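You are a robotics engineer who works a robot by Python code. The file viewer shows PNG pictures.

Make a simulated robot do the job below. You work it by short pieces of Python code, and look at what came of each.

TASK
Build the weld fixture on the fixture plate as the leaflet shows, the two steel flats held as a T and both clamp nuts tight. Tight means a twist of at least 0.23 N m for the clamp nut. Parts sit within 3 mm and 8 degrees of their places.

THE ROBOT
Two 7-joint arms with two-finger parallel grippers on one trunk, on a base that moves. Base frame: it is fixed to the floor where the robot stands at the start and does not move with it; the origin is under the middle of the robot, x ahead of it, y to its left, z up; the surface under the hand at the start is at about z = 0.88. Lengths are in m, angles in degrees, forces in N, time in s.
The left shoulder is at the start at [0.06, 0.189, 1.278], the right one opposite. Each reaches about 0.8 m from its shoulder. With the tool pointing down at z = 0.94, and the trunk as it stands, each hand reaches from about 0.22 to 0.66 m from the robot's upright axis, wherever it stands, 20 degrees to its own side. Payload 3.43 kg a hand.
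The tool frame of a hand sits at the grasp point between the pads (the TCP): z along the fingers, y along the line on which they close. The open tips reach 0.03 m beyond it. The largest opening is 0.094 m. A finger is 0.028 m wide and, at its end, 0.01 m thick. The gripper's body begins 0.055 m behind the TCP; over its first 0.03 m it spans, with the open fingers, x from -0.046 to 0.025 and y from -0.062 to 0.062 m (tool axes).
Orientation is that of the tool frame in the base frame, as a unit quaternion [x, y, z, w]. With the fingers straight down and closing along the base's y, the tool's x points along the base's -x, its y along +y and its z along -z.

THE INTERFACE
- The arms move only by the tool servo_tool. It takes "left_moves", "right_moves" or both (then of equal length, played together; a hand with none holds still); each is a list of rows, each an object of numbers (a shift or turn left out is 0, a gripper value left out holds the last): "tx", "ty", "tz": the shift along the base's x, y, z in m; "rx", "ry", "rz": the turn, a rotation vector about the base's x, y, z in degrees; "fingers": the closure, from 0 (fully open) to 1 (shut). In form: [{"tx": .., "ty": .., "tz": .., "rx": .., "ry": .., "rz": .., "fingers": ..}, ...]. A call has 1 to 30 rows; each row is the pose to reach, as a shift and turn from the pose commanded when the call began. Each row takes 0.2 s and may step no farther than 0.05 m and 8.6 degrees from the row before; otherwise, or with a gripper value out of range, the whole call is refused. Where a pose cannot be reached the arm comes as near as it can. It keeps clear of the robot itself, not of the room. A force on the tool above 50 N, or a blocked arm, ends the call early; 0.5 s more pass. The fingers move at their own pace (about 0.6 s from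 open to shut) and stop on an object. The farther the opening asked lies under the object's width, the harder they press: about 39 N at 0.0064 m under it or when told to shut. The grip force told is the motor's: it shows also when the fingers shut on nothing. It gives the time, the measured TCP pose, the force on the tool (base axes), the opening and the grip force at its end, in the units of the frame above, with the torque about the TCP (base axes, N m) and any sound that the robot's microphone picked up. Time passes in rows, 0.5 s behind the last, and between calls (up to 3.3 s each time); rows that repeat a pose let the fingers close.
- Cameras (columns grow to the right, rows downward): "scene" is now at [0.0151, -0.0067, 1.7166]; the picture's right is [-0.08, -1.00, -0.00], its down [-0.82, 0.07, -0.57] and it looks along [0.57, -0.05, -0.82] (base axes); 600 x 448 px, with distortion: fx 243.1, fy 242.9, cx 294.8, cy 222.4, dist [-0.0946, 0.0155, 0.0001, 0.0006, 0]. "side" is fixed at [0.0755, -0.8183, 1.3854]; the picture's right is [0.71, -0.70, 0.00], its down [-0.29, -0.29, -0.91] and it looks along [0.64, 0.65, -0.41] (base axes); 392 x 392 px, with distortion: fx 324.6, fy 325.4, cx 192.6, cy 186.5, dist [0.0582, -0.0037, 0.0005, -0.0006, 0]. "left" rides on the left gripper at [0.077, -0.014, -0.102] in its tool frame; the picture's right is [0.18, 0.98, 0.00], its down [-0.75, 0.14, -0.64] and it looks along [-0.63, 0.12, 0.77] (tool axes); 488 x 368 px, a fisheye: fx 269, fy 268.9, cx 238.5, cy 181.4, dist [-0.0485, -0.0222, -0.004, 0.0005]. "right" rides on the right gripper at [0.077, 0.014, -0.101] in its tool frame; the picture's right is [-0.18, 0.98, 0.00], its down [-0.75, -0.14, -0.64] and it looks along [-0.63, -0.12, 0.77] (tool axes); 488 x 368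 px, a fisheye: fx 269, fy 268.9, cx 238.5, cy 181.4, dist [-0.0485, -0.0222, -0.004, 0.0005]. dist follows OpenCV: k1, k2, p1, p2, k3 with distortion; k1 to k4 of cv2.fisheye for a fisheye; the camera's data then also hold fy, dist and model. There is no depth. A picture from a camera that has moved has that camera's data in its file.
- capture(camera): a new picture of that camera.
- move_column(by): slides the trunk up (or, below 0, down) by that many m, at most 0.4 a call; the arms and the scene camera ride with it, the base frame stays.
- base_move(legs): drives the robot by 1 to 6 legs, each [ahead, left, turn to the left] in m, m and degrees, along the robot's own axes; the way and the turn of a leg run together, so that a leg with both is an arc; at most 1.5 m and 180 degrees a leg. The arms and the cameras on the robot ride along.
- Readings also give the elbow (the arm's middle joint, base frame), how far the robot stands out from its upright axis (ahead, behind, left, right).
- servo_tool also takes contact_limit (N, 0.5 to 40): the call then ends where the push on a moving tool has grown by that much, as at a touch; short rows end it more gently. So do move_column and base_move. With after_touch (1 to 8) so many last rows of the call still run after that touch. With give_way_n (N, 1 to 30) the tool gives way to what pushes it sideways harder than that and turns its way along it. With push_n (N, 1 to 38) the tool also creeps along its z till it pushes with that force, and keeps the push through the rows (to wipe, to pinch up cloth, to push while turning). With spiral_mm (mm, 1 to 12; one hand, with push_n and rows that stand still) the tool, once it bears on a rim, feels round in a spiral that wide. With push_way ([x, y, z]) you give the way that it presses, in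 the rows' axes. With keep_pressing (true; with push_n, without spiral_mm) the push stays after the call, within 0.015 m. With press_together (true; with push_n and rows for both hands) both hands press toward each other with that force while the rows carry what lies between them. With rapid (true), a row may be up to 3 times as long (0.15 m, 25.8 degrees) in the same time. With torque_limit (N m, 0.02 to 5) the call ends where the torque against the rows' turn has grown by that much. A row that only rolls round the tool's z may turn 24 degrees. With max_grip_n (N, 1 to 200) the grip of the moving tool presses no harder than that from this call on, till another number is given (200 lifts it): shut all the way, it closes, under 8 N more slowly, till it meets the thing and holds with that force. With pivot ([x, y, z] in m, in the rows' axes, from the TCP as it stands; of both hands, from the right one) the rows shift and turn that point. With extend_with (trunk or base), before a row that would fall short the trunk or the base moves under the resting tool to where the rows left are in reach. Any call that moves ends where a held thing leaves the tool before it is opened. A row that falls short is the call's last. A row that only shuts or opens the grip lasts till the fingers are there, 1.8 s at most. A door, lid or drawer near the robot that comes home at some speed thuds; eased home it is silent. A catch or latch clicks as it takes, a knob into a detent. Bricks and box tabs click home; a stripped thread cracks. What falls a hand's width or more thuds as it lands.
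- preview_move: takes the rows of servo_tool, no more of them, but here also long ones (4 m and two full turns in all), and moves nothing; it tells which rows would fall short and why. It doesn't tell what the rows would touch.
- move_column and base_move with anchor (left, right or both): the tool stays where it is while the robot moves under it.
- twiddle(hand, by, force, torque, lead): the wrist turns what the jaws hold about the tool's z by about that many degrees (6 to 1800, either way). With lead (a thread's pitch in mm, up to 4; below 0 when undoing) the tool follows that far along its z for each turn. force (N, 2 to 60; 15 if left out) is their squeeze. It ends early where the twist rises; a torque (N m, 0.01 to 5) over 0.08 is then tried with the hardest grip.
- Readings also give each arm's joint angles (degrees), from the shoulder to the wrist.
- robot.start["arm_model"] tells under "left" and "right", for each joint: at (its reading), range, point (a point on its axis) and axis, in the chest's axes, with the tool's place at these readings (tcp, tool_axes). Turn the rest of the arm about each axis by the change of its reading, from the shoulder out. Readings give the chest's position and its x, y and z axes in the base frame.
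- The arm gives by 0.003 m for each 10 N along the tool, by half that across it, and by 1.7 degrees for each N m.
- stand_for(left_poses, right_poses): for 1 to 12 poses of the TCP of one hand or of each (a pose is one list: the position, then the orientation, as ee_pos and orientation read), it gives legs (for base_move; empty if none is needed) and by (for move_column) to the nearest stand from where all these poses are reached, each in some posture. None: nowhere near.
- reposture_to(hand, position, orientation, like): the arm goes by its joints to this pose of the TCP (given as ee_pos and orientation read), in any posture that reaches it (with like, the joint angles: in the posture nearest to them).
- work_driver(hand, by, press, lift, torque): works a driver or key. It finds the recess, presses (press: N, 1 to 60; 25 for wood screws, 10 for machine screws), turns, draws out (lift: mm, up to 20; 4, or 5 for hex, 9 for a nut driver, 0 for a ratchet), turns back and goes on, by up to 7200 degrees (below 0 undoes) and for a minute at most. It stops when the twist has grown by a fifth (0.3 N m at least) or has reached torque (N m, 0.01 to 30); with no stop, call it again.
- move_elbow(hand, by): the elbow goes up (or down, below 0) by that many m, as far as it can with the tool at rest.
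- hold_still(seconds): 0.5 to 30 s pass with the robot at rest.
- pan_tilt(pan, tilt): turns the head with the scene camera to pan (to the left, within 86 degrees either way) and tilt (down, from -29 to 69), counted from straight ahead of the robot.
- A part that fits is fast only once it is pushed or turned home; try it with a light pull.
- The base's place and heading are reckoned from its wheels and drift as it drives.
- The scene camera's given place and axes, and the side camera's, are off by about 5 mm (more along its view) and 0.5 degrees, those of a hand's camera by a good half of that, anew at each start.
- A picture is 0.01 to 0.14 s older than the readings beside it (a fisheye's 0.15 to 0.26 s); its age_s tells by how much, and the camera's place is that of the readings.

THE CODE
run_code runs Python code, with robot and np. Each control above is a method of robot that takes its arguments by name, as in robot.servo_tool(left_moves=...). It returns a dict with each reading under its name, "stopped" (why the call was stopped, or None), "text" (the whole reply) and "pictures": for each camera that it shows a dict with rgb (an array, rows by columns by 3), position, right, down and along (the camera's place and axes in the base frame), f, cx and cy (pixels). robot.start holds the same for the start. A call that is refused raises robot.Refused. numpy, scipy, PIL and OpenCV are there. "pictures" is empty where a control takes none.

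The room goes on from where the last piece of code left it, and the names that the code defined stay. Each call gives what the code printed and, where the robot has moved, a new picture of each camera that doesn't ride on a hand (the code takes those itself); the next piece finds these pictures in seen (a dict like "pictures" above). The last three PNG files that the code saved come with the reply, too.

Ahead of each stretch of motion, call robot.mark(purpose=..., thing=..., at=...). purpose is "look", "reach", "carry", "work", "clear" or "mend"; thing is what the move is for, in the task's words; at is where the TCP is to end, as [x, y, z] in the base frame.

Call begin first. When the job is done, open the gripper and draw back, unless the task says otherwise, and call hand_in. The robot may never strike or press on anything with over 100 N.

Request:
begin()

```text
The code runs in /workdir/runs/start0.
time: 0.0
left_ee_pos: [0.3949, 0.123, 1.2023]
left_orientation: [0.0, 1.0, 0.0, -0.002]
left_contact_force: [0.6, 0.6, -1.4]
left_moment: [-0.03, -0.01, -0.02]
left_gripper_width: 0.094
left_finger_force: 0.2
left_joint angles: [-11.2, 11.4, 9.6, 112.6, 0.0, 46.4, 11.2]
left_elbow: [0.1792, 0.1638, 1.5679]
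right_ee_pos: [0.332, -0.2455, 1.2163]
right_orientation: [0.0, 1.0, 0.0, -0.002]
right_contact_force: [0.0, 0.6, 0.3]
right_moment: [0.01, 0.02, -0.02]
right_gripper_width: 0.0937
right_finger_force: 0.0
right_joint angles: [11.8, -1.7, 12.6, 123.3, 0.0, 45.9, -11.8]
right_elbow: [0.1157, -0.1983, 1.5848]
trunk travel left (down, up): [-0.85, 0.14]
robot x, y, heading: [-0.0017, 0.0004, -0.2]
stands out: [0.443, 0.23, 0.265, 0.308]
chest position: [0.002, 0.0002, 1.2776]
chest axes: [[1.0, 0.0, -0.001], [0.0, 1.0, 0.0003], [0.001, -0.0003, 1.0]]
head pan, tilt: [-4.8, 55.4]
at 0 s; pictures: scene, side
```

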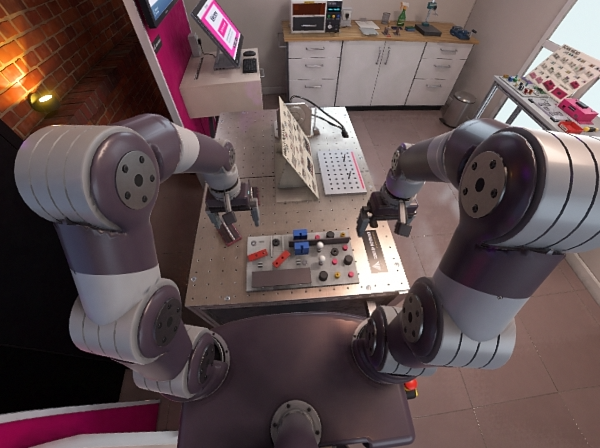

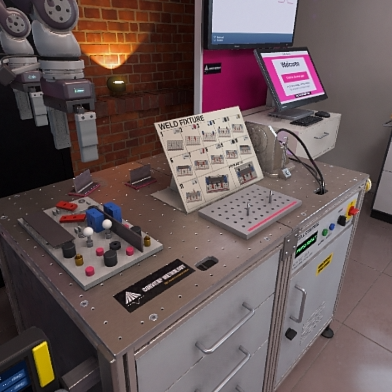

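```python
from PIL import Image
import cv2, json
print(robot.start.keys())
for k,v in robot.start.items():
    if k not in('pictures','text'): print(k, v)
P={}
for c in ['scene','side','left','right']:
    r=robot.capture(camera=c)
    P[c]=r['pictures'][c]
    print(c,{k:v for k,v in P[c].items() if k!='rgb'})
def sv(im,name,s=2,box=None):
    if isinstance(im,dict): im=im['rgb']
    I=Image.fromarray(np.asarray(im).astype(np.uint8))
    if box: I=I.crop(box)
    I=I.resize((int(I.width*s),int(I.height*s)),Image.LANCZOS); I.save(name)
sv(P['left'],'l.png');sv(P['right'],'r.png');sv(P['side'],'s.png',6,(140,90,310,250))
```

```text
dict_keys(['stopped', 'text', 'time', 'left_ee_pos', 'left_orientation', 'left_contact_force', 'left_moment', 'left_gripper_width', 'left_finger_force', 'left_joint angles', 'left_elbow', 'right_ee_pos', 'right_orientation', 'right_contact_force', 'right_moment', 'right_gripper_width', 'right_finger_force', 'right_joint angles', 'right_elbow', 'trunk travel left (down, up)', 'robot x, y, heading', 'stands out', 'chest position', 'chest axes', 'head pan, tilt', 'pictures', 'arm_model'])
stopped None
time 0.0
left_ee_pos [0.3949, 0.123, 1.2023]
left_orientation [0.0, 1.0, 0.0, -0.002]
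left_contact_force [0.6, 0.6, -1.4]
left_moment [-0.03, -0.01, -0.02]
left_gripper_width 0.094
left_finger_force 0.2
left_joint angles [-11.2, 11.4, 9.6, 112.6, 0.0, 46.4, 11.2]
left_elbow [0.1792, 0.1638, 1.5679]
right_ee_pos [0.332, -0.2455, 1.2163]
right_orientation [0.0, 1.0, 0.0, -0.002]
right_contact_force [0.0, 0.6, 0.3]
right_moment [0.01, 0.02, -0.02]
right_gripper_width 0.0937
right_finger_force 0.0
right_joint angles [11.8, -1.7, 12.6, 123.3, 0.0, 45.9, -11.8]
right_elbow [0.1157, -0.1983, 1.5848]
trunk travel left (down, up) [-0.85, 0.14]
robot x, y, heading [-0.0017, 0.0004, -0.2]
stands out [0.443, 0.23, 0.265, 0.308]
chest position [0.002, 0.0002, 1.2776]
chest axes [[1.0, 0.0, -0.001], [0.0, 1.0, 0.0003], [0.001, -0.0003, 1.0]]
head pan, tilt [-4.8, 55.4]
arm_model {'left': {'at': [-11.17, 11.42, 9.61, 112.55, -0.01, 46.41, 11.18], 'range': [[-129.0, 129.0], [-18.0, 155.0], [-26.0, 95.0], [2.0, 147.0], [-164.0, 164.0], [-115.0, 55.0], [-172.0, 172.0]], 'point': [[0.0588, 0.1892, -0.0996], [0.0587, 0.1892, 0.0004], [0.0894, 0.1832, 0.1561], [0.177, 0.1659, 0.2919], [0.262, 0.1491, 0.2574], [0.3928, 0.1232, 0.1307], [0.3929, 0.1232, 0.0607]], 'axis': [[-0.001, 0.0003, 1.0], [0.1938, 0.981, -0.0001], [0.1938, 0.981, -0.0001], [0.1938, 0.981, -0.0001], [-0.7113, 0.1406, 0.6887], [0.1938, 0.981, 0.0], [-0.0011, 0.0002, 1.0]], 'slides': [False, False, False, False, False, False, False], 'tcp': [0.393, 0.1232, -0.0743], 'tool_axes': [[-1.0, 0.0, -0.0011], [0.0, 1.0, -0.0002], [0.0011, -0.0002, -1.0]]}, 'right': {'at': [11.84, -1.73, 12.58, 123.31, -0.01, 45.85, -11.84], 'range': [[-129.0, 129.0], [-18.0, 155.0], [-26.0, 95.0], [2.0, 147.0], [-164.0, 164.0], [-115.0, 55.0], [-172.0, 172.0]], 'point': [[0.0588, -0.1885, -0.0995], [0.0587, -0.1885, 0.0005], [0.0539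, -0.1874, 0.1592], [0.1163, -0.2005, 0.3087], [0.2008, -0.2182, 0.2733], [0.3301, -0.2453, 0.1454], [0.3301, -0.2453, 0.0754]], 'axis': [[0.001, -0.0003, -1.0], [0.2052, 0.9787, -0.0001], [0.2052, 0.9787, -0.0001], [0.2052, 0.9787, -0.0001], [0.7029, -0.1474, -0.6959], [0.2051, 0.9787, -0.0002], [0.0008, -0.0003, -1.0]], 'slides': [False, False, False, False, False, False, False], 'tcp': [0.3302, -0.2454, -0.0596], 'tool_axes': [[-1.0, -0.0001, -0.0008], [-0.0001, 1.0, -0.0003], [0.0008, -0.0003, -1.0]]}}
scene {'position': array([ 0.0151, -0.0067,  1.7166]), 'right': array([-8.410e-02, -9.965e-01, -2.000e-04]), 'down': array([-0.8205,  0.0694, -0.5674]), 'along': array([ 0.5654, -0.0475, -0.8235]), 'f': 243.1, 'cx': 294.8, 'cy': 222.4, 'fy': 242.9, 'dist': array([-0.0946,  0.0155,  0.0001,  0.0006,  0.    ]), 'model': 'radial', 'age_s': 0.133}
side {'position': array([ 0.0755, -0.8183,  1.3854]), 'right': array([ 0.7147, -0.6994,  0.    ]), 'down': array([-0.2866, -0.2928, -0.9122]), 'along': array([ 0.638 ,  0.6519, -0.4098]), 'f': 324.6, 'cx': 192.6, 'cy': 186.5, 'fy': 325.4, 'dist': array([ 0.0582, -0.0037,  0.0005, -0.0006,  0.    ]), 'model': 'radial', 'age_s': 0.123}
left {'position': array([0.3182, 0.1094, 1.3028]), 'right': array([-0.1838,  0.983 , -0.0011]), 'down': array([0.7537, 0.1416, 0.6418]), 'along': array([ 0.6309,  0.1172, -0.7669]), 'f': 269.0, 'cx': 238.5, 'cy': 181.4, 'fy': 268.9, 'dist': array([-0.0485, -0.0222, -0.004 ,  0.0005]), 'model': 'fisheye', 'age_s': 0.196}
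right {'position': array([ 0.2573, -0.2335,  1.318 ]), 'right': array([ 1.832e-01,  9.831e-01, -2.000e-04]), 'down': array([ 0.7536, -0.1403,  0.6421]), 'along': array([ 0.6312, -0.1177, -0.7666]), 'f': 269.0, 'cx': 238.5, 'cy': 181.4, 'fy': 268.9, 'dist': array([-0.0485, -0.0222, -0.004 ,  0.0005]), 'model': 'fisheye', 'age_s': 0.181}
at 0 s; pictures: l.png, r.png, s.png
```

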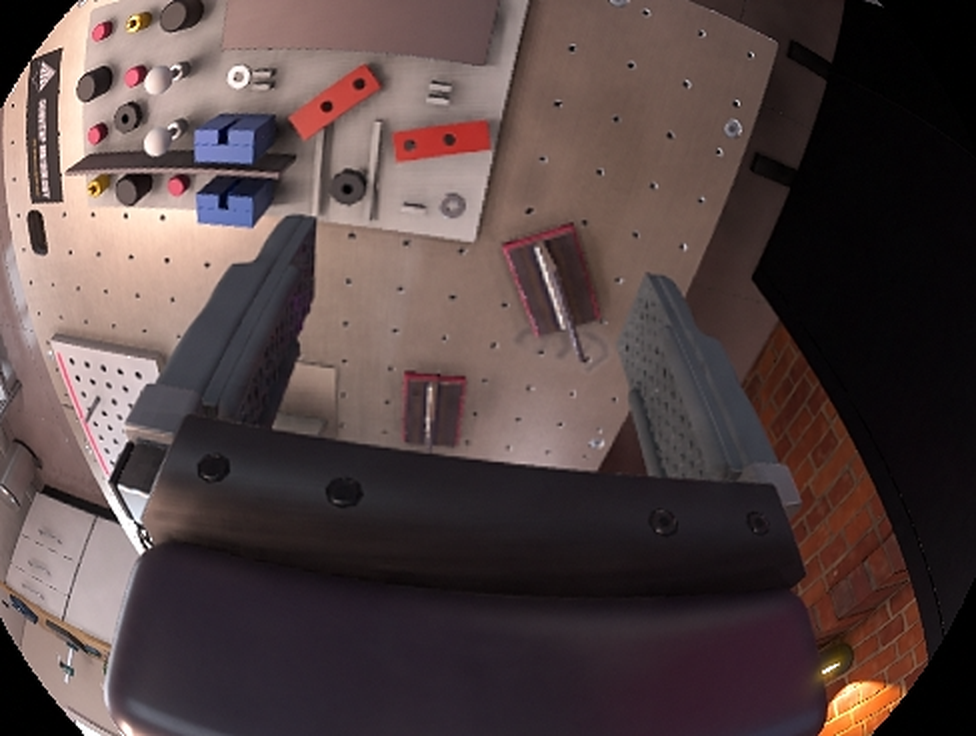

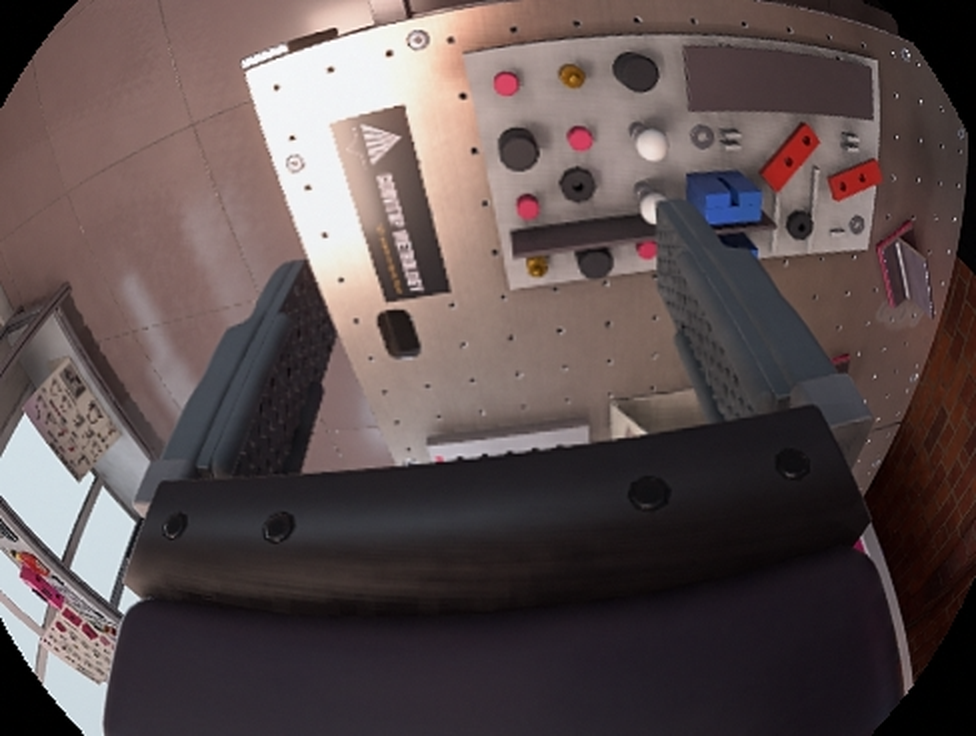

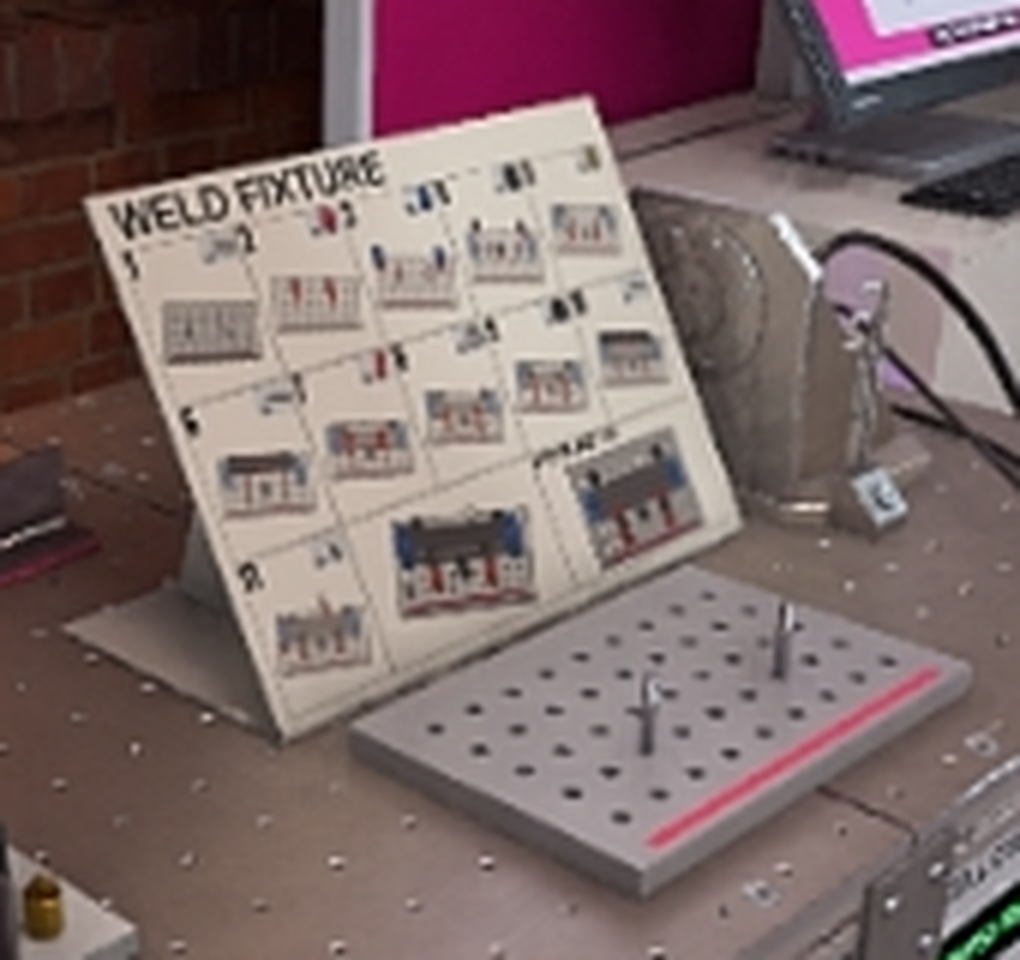

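```python
def cam(p):
    R=np.array([p['right'],p['down'],p['along']],float)
    U,_,Vt=np.linalg.svd(R); R=U@Vt
    K=np.array([[p['f'],0,p['cx']],[0,p['fy'],p['cy']],[0,0,1.]])
    return R,np.array(p['position'],float),K,np.array(p['dist'],float)
def proj(p,X):
    R,t,K,D=cam(p); X=np.asarray(X,float); sh=X.shape[:-1]
    Y=(X.reshape(-1,3)-t)@R.T
    if p['model']=='fisheye':
        r=np.hypot(Y[:,0],Y[:,1])+1e-12; th=np.arctan2(r,Y[:,2])
        td=th*(1+D[0]*th**2+D[1]*th**4+D[2]*th**6+D[3]*th**8)
        x=Y[:,0]/r*td; y=Y[:,1]/r*td
        bad=th>1.35
    else:
        a=Y[:,0]/Y[:,2]; b=Y[:,1]/Y[:,2]; r2=a*a+b*b
        k=1+D[0]*r2+D[1]*r2**2+D[4]*r2**3
        x=a*k+2*D[2]*a*b+D[3]*(r2+2*a*a); y=b*k+D[2]*(r2+2*b*b)+2*D[3]*a*b
        bad=Y[:,2]<=0
    uv=np.stack([K[0,0]*x+K[0,2],K[1,1]*y+K[1,2]],-1); uv[bad]=-1e4
    return uv.reshape(sh+(2,))
def ray(p,u,v):
    R,t,K,D=cam(p)
    if p['model']=='fisheye':
        x=(u-K[0,2])/K[0,0]; y=(v-K[1,2])/K[1,1]; td=np.hypot(x,y)+1e-12; th=td
        for i in range(30):
            f=th*(1+D[0]*th**2+D[1]*th**4+D[2]*th**6+D[3]*th**8)-td
            th-=f/(1+3*D[0]*th**2+5*D[1]*th**4+7*D[2]*th**6+9*D[3]*th**8)
        d=np.array([x/td*np.sin(th),y/td*np.sin(th),np.cos(th)])
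    else:
        q=cv2.undistortPointsIter(np.array([[[u,v]]],float),K,D,None,None,(3,100,1e-9))[0,0]
        d=np.array([q[0],q[1],1.]); d/=np.linalg.norm(d)
    return t,R.T@d
def onz(p,u,v,z):
    t,d=ray(p,u,v); return t+d*(z-t[2])/d[2]
def tri(obs):
    A=np.zeros((3,3));b=np.zeros(3)
    for p,u,v in obs:
        t,d=ray(p,u,v); M=np.eye(3)-np.outer(d,d); A+=M;b+=M@t
    X=np.linalg.solve(A,b)
    return X,[np.round(proj(p,X)-[u,v],1) for p,u,v in obs]
def plane_view(p,O,ex,ey,w,h,res):
    U,V=np.meshgrid(np.arange(int(w/res))*res,np.arange(int(h/res))*res)
    X=np.array(O)+U[...,None]*np.array(ex)+V[...,None]*np.array(ey)
    uv=proj(p,X).astype(np.float32)
    return cv2.remap(np.ascontiguousarray(p['rgb']),uv[...,0],uv[...,1],cv2.INTER_CUBIC)
def top(p,x0,x1,y0,y1,z,res=0.001,name=None,g=0.05):
    # x right, y up
    im=plane_view(p,[x0,y1,z],[1,0,0],[0,-1,0],x1-x0,y1-y0,res)
    if g:
        for x in np.arange(np.ceil(x0/g)*g,x1,g):
            u=int(round((x-x0)/res)); cv2.line(im,(u,0),(u,10),(0,255,0),1); cv2.putText(im,'%.2f'%x,(u-14,22),0,0.38,(0,255,0),1)
        for y in np.arange(np.ceil(y0/g)*g,y1,g):
            v=int(round((y1-y)/res)); cv2.line(im,(0,v),(10,v),(0,255,0),1); cv2.putText(im,'%.2f'%y,(12,v+4),0,0.38,(0,255,0),1)
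    if name: Image.fromarray(im).save(name)
    return im
top(P['scene'],0.1,1.5,-0.6,0.5,0.88,0.0014,'a.png',0.1)
top(P['side'],0.1,1.5,-0.6,0.5,0.88,0.0014,'b.png',0.1)
sv(P['scene'],'c.png',4,(180,80,430,330))
```

```text
at 0 s; pictures: a.png, b.png, c.png
```

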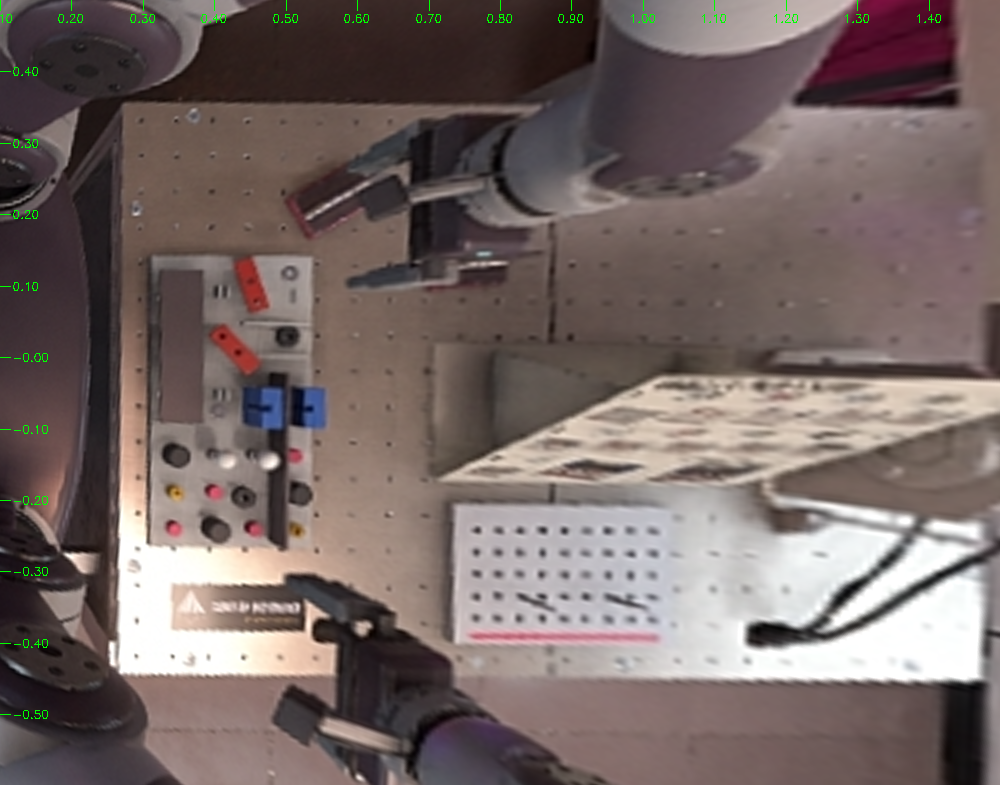

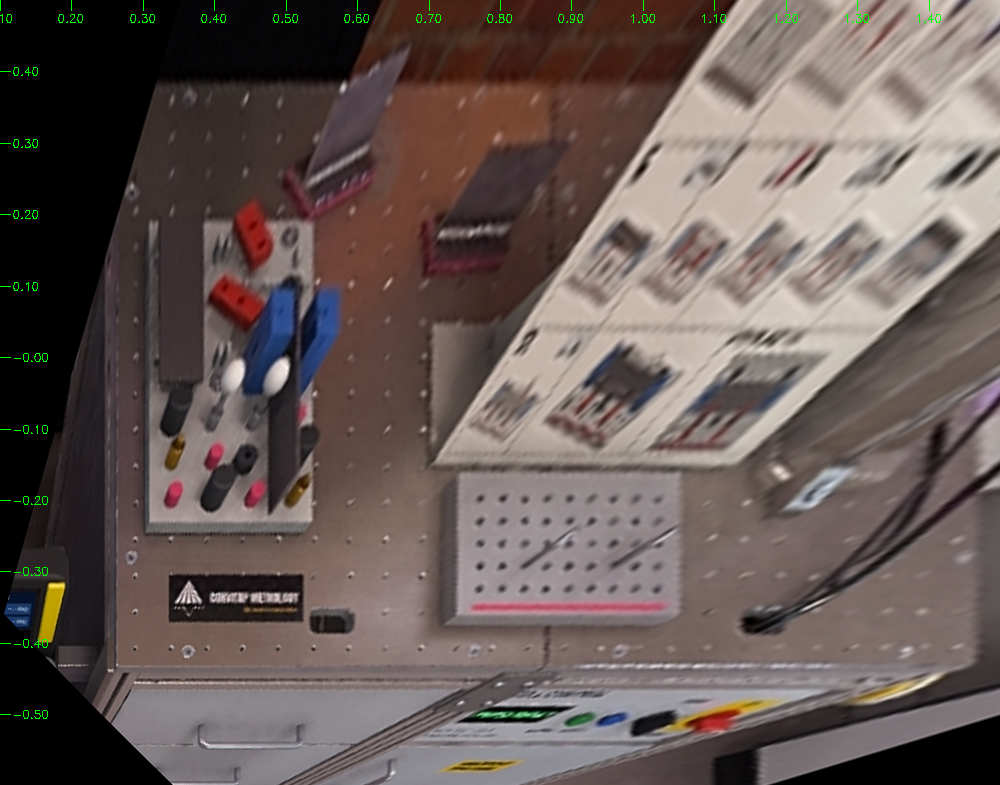

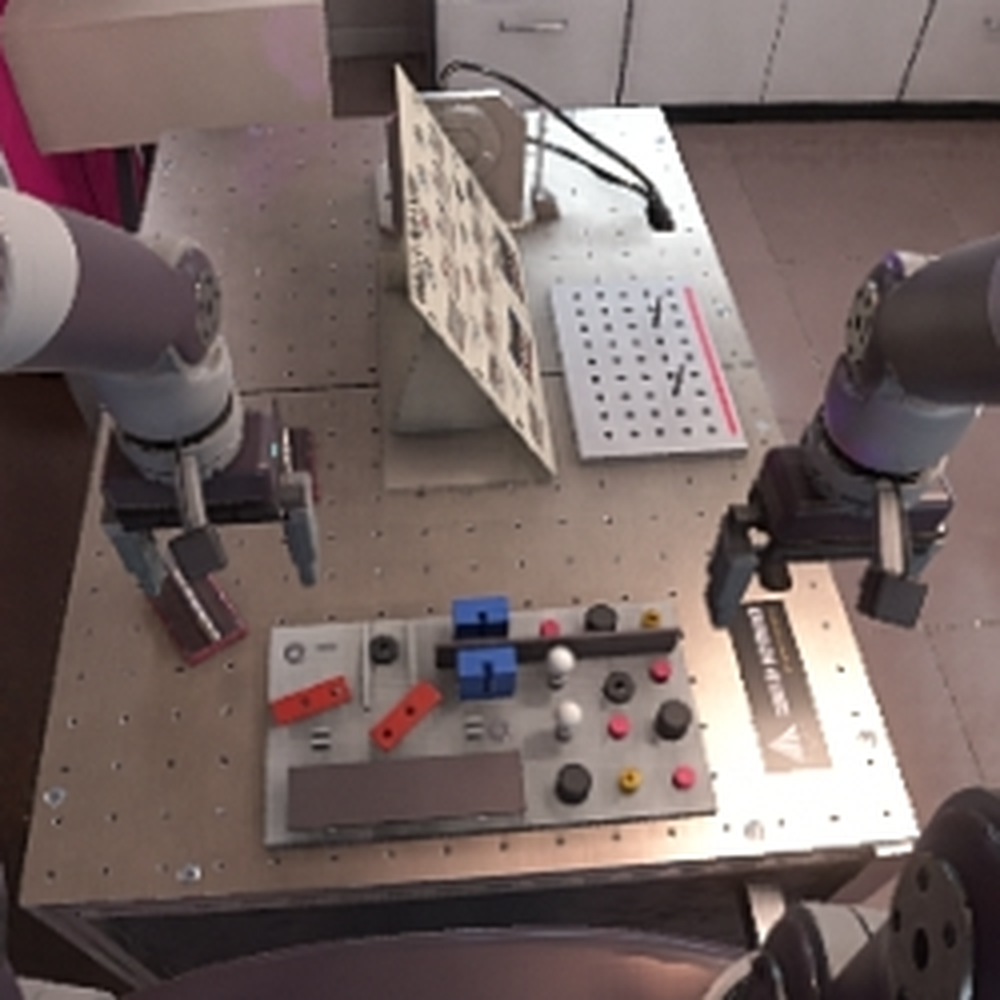

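```python
top(P['left'],0.29,0.57,-0.29,0.18,0.90,0.0005,'a.png',0.05)
top(P['right'],0.29,0.57,-0.29,0.18,0.90,0.0005,'b.png',0.05)
a=np.hstack([np.array(Image.open('a.png')),np.array(Image.open('b.png'))]); Image.fromarray(a).save('a.png')
sv(P['side'],'b.png',6,(10,165,180,300))
src=np.float32([[140+85/6,90+198/6],[140+592/6,90+95/6],[140+745/6,90+528/6],[140+283/6,90+742/6]])-0.5
H=cv2.getPerspectiveTransform(src,np.float32([[0,0],[1260,0],[1260,900],[0,900]]))
Image.fromarray(cv2.warpPerspective(P['side']['rgb'],H,(1260,900),flags=cv2.INTER_LANCZOS4)).save('c.png')
```

```text
at 0 s; pictures: a.png, b.png, c.png
```

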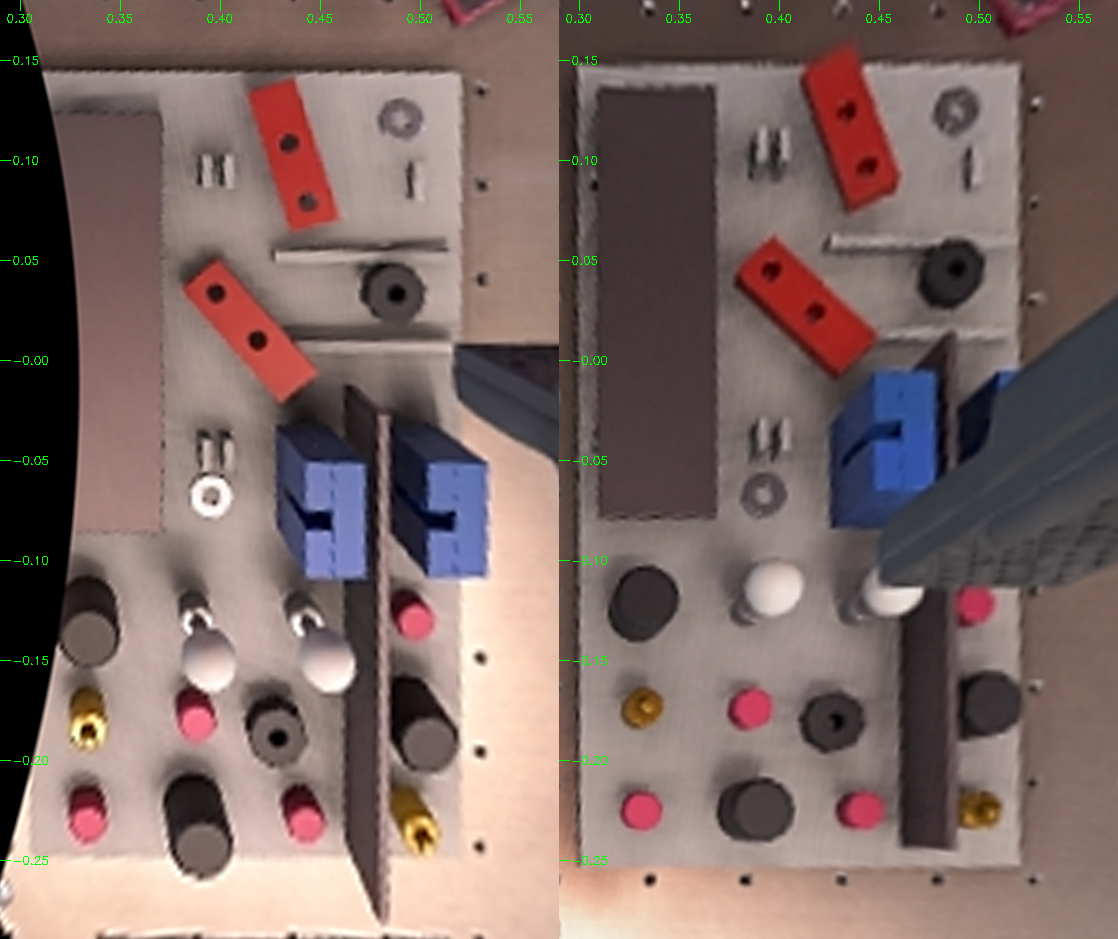

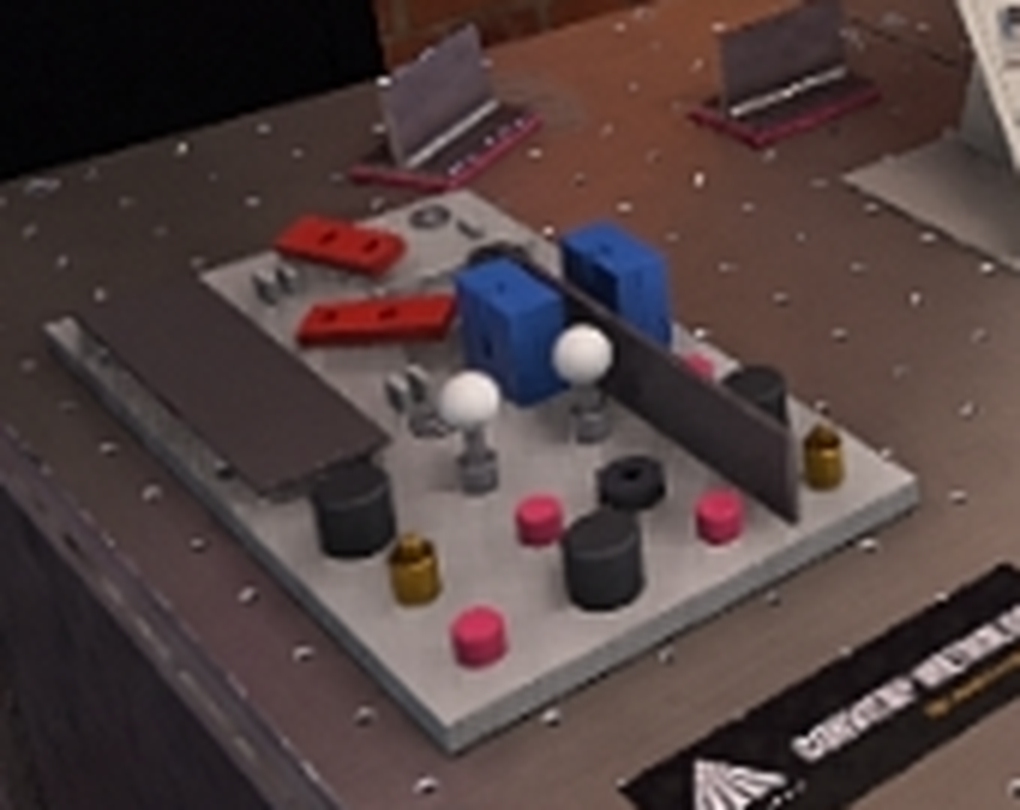

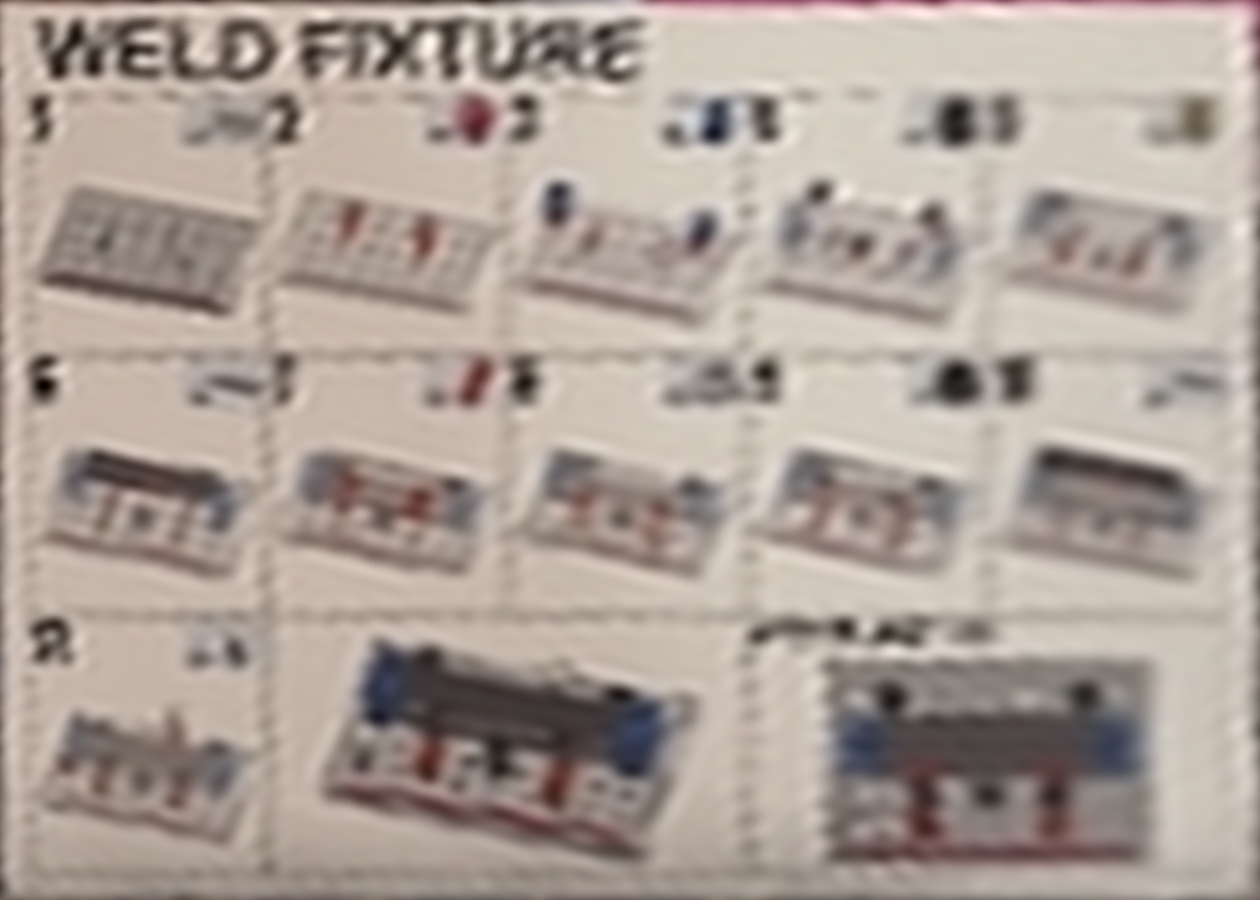

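```python
robot.mark(purpose="look",thing="the way round the table's corner",at=list(robot.start['right_ee_pos']))
r=robot.pan_tilt(pan=-65,tilt=58)
print(r['text'])
P['scene2']=robot.capture(camera='scene')['pictures']['scene']
sv(P['scene2'],'a.png',2)
sv(P['scene'],'b.png',4,(280,260,520,448))
sv(P['side'],'c.png',4,(0,230,200,392))
```

```text
time: 1.7
left_ee_pos: [0.3951, 0.1227, 1.2026]
left_orientation: [0.0, 1.0, 0.0, -0.002]
left_contact_force: [0.5, -0.2, 0.7]
left_moment: [0.0, 0.02, 0.03]
left_gripper_width: 0.094
left_finger_force: 0.1
left_joint angles: [-11.2, 11.5, 9.6, 112.4, 0.0, 46.5, 11.2]
left_elbow: [0.1792, 0.1638, 1.5679]
right_ee_pos: [0.3322, -0.2458, 1.2164]
right_orientation: [0.0, 1.0, 0.0, -0.002]
right_contact_force: [0.2, 0.1, 0.2]
right_moment: [0.0, -0.02, 0.01]
right_gripper_width: 0.0937
right_finger_force: 0.1
right_joint angles: [11.9, -1.7, 12.5, 123.2, 0.0, 46.0, -11.9]
right_elbow: [0.1157, -0.1983, 1.5848]
trunk travel left (down, up): [-0.85, 0.14]
robot x, y, heading: [-0.0017, 0.0004, -0.2]
stands out: [0.444, 0.23, 0.265, 0.308]
chest position: [0.002, 0.0002, 1.2776]
chest axes: [[1.0, 0.0, -0.001], [0.0, 1.0, 0.0003], [0.001, -0.0003, 1.0]]
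head pan, tilt: [-64.9, 58.0]
at 2 s; pictures: scene, side, a.png, b.png, c.png
```

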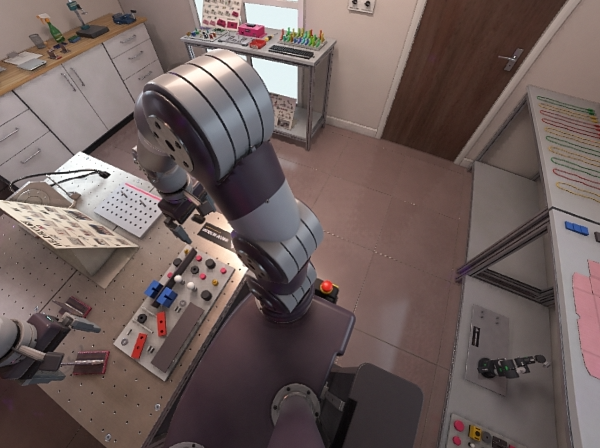

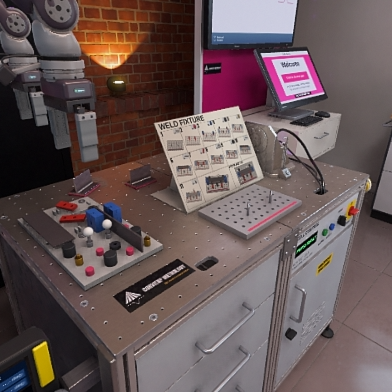

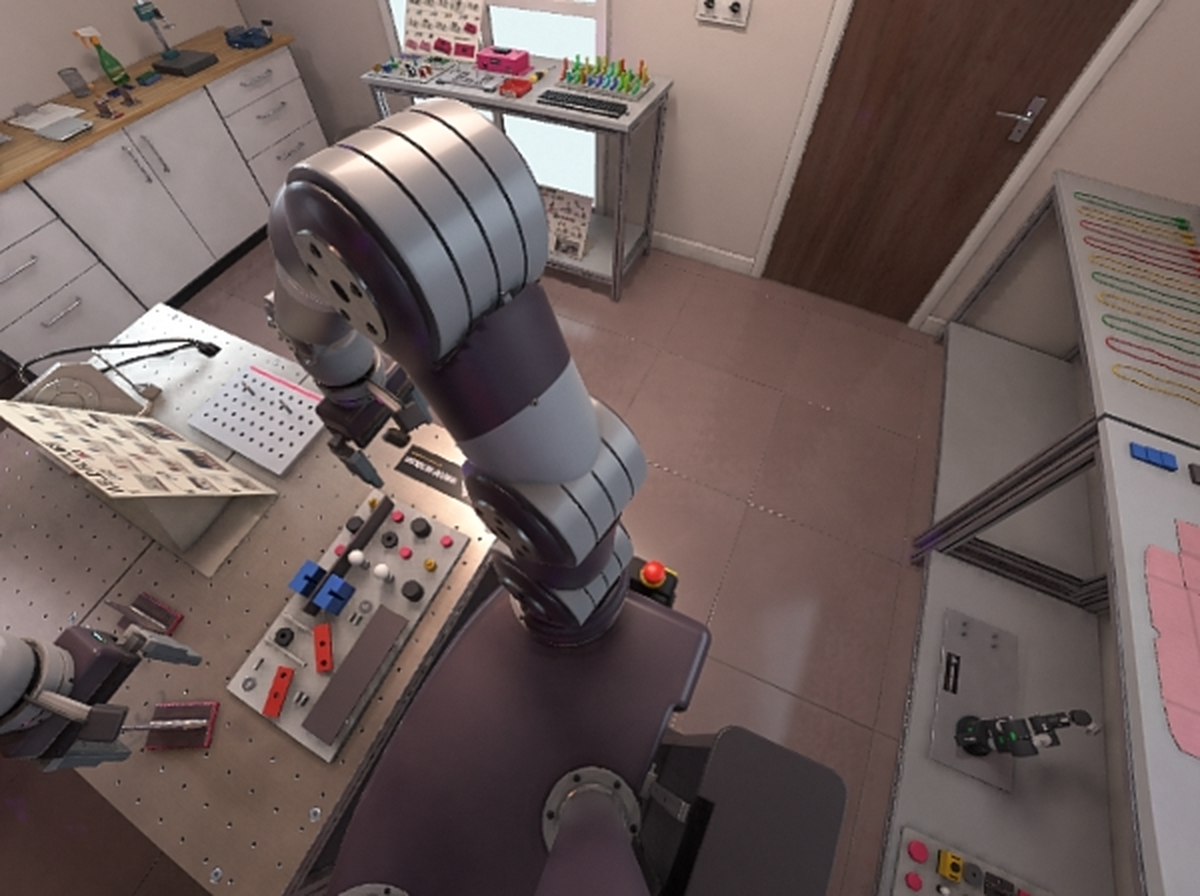

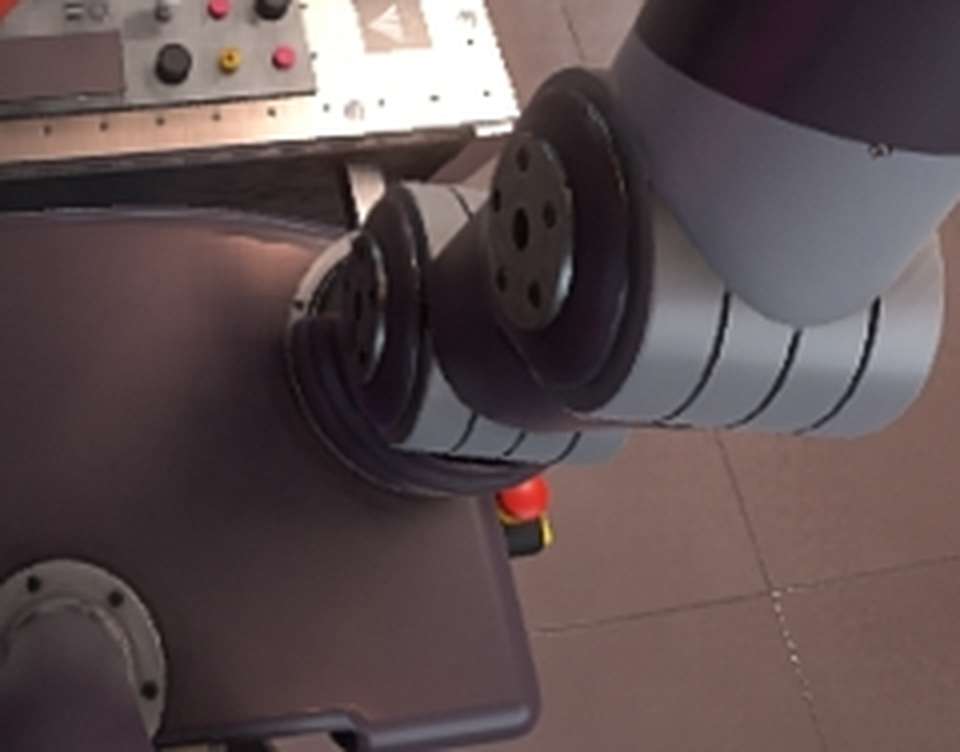

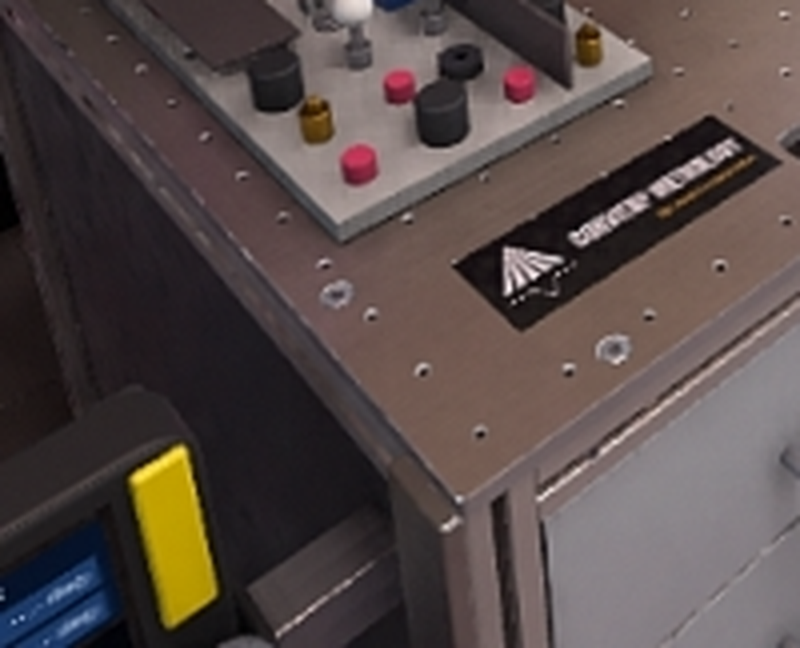

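```python
print(P['scene2']['position'],P['scene']['position'])
print(tri([(P['scene'],410.6,383.8),(P['scene2'],326,286)]))
for z in [0.7,0.8,0.9,1.0]:
    print(z,onz(P['scene'],410.6,383.8,z).round(3),onz(P['scene2'],326,286,z).round(3),onz(P['scene2'],336,302,z).round(3),'side',onz(P['side'],35,326,z).round(3),onz(P['side'],0,346,z).round(3))
top(P['scene2'],-1.4,2.2,-2.6,0.6,0.0,0.004,'a.png',0.2)
top(P['scene2'],-1.2,0.8,-1.6,0.4,0.88,0.002,'b.png',0.1)
top(P['scene'],-1.2,2.4,-2.0,1.4,0.0,0.004,'c.png',0.2)
# table height
print(tri([(P['scene'],180+918/4-.5,80+843/4-.5),(P['side'],460/4-.5,230+503/4-.5)]))
```

```text
[-0.0284 -0.0646  1.7134] [ 0.0151 -0.0067  1.7166]
(array([-0.02011041, -0.31329025,  0.97192748]), [array([ 0.1, -0.2]), array([0.1, 0.1])])
0.7 [-0.033 -0.425  0.7  ] [-0.017 -0.405  0.7  ] [-0.079 -0.359  0.7  ] side [ 0.231 -0.073  0.7  ] [ 0.15  -0.074  0.7  ]
0.8 [-0.029 -0.384  0.8  ] [-0.018 -0.371  0.8  ] [-0.074 -0.33   0.8  ] side [ 0.208 -0.182  0.8  ] [ 0.139 -0.183  0.8  ]
0.9 [-0.024 -0.343  0.9  ] [-0.019 -0.338  0.9  ] [-0.069 -0.301  0.9  ] side [ 0.185 -0.29   0.9  ] [ 0.128 -0.291  0.9  ]
1.0 [-0.019 -0.301  1.   ] [-0.02  -0.304  1.   ] [-0.064 -0.272  1.   ] side [ 0.163 -0.399  1.   ] [ 0.117 -0.4    1.   ]
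(array([ 0.25978698, -0.43589502,  0.88484476]), [array([-0. , -0.3]), array([-0.5,  0.4])])
at 2 s; pictures: a.png, b.png, c.png
```

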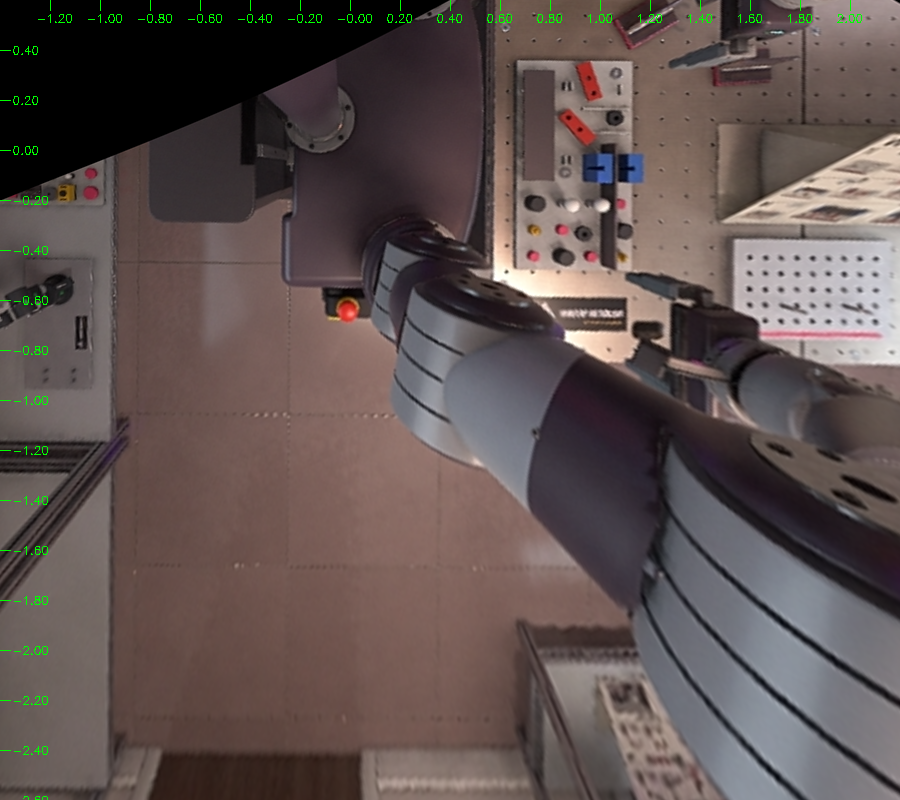

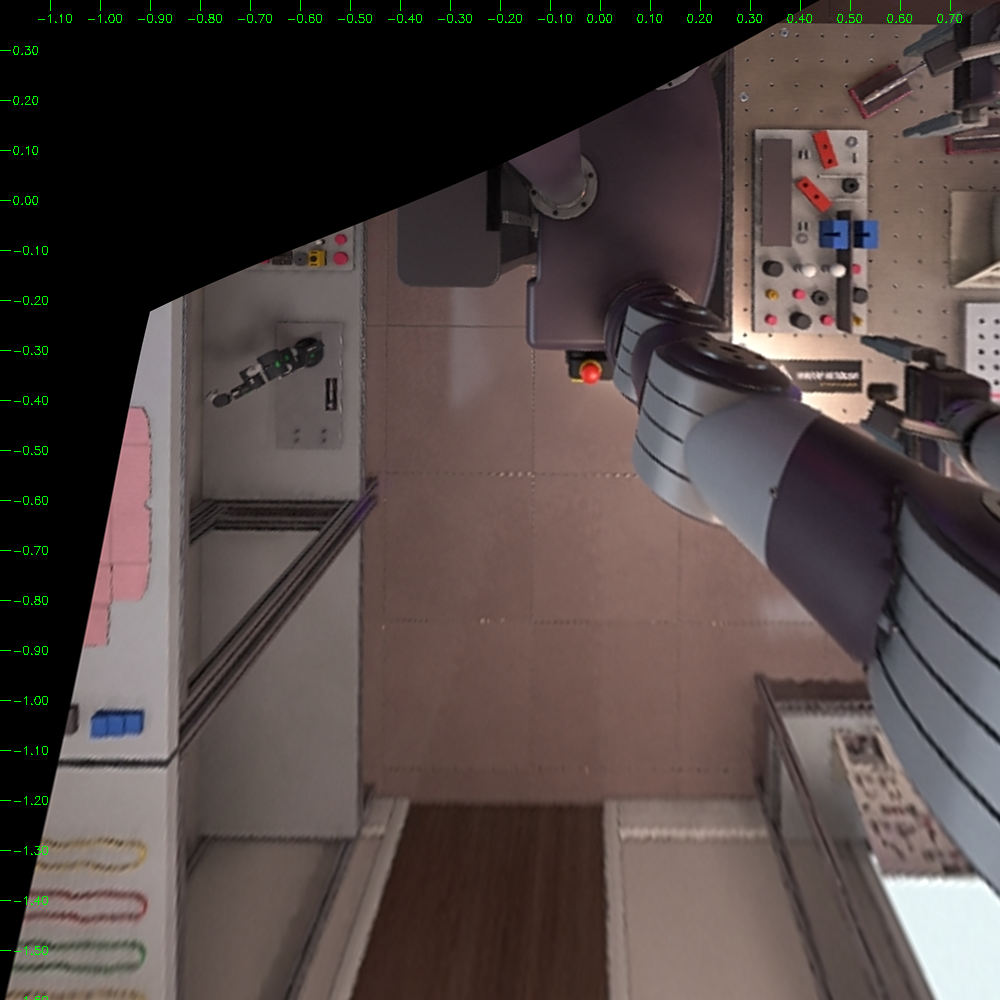

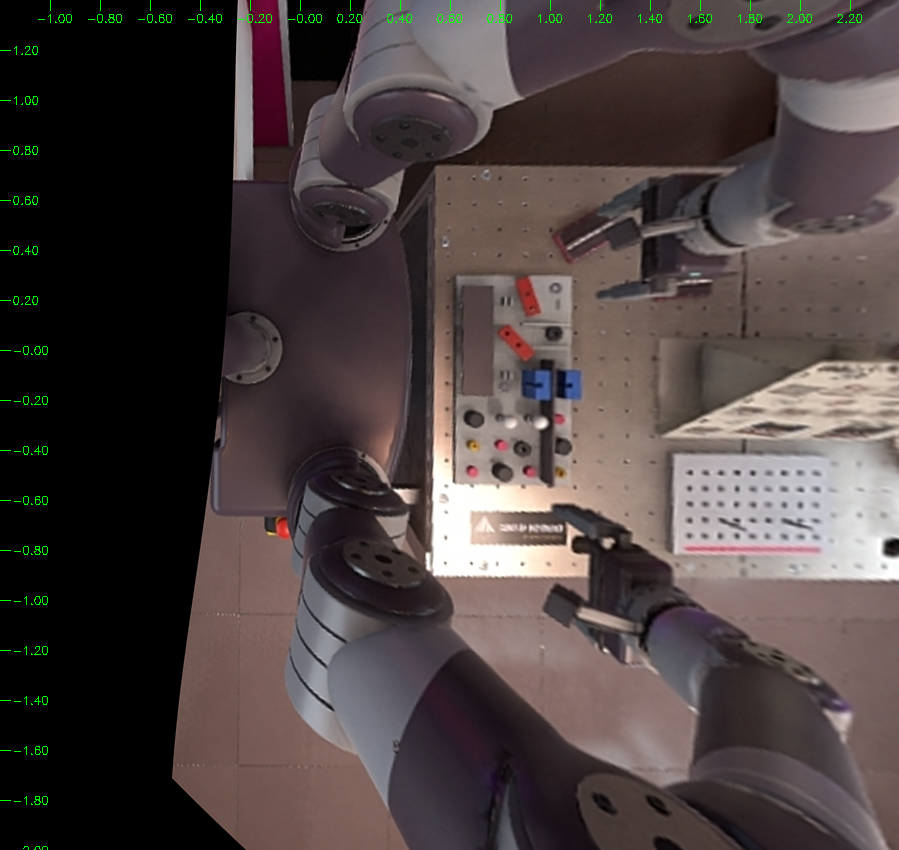

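```python
sv(P['left'],'a.png',7,(95,15,255,125))
sv(P['right'],'b.png',9,(330,50,450,135))
sv(P['side'],'c.png',14,(45,190,115,245))
from scipy.spatial.transform import Rotation as Ro
def qdown(yaw,tilt=0): 
    return (Ro.from_euler('z',yaw,degrees=True)*Ro.from_euler('y',-tilt,degrees=True)*Ro.from_quat([0,1,0,0])).as_quat()
for poses in ([[0.9,-0.28,0.94]],[[0.77,-0.25,0.94],[1.02,-0.25,0.94],[0.33,-0.12,0.93],[0.445,-0.055,0.94]]):
    try:
        r=robot.stand_for(left_poses=[list(p)+list(map(float,qdown(90))) for p in poses]); print(r['text'])
    except Exception as e: print(e)
```

```text
legs: [[0.45, -0.675, 0.0]]
by: 0.0
legs: [[0.525, -0.675, 0.0]]
by: -0.1
at 2 s; pictures: scene, side, a.png, b.png, c.png
```

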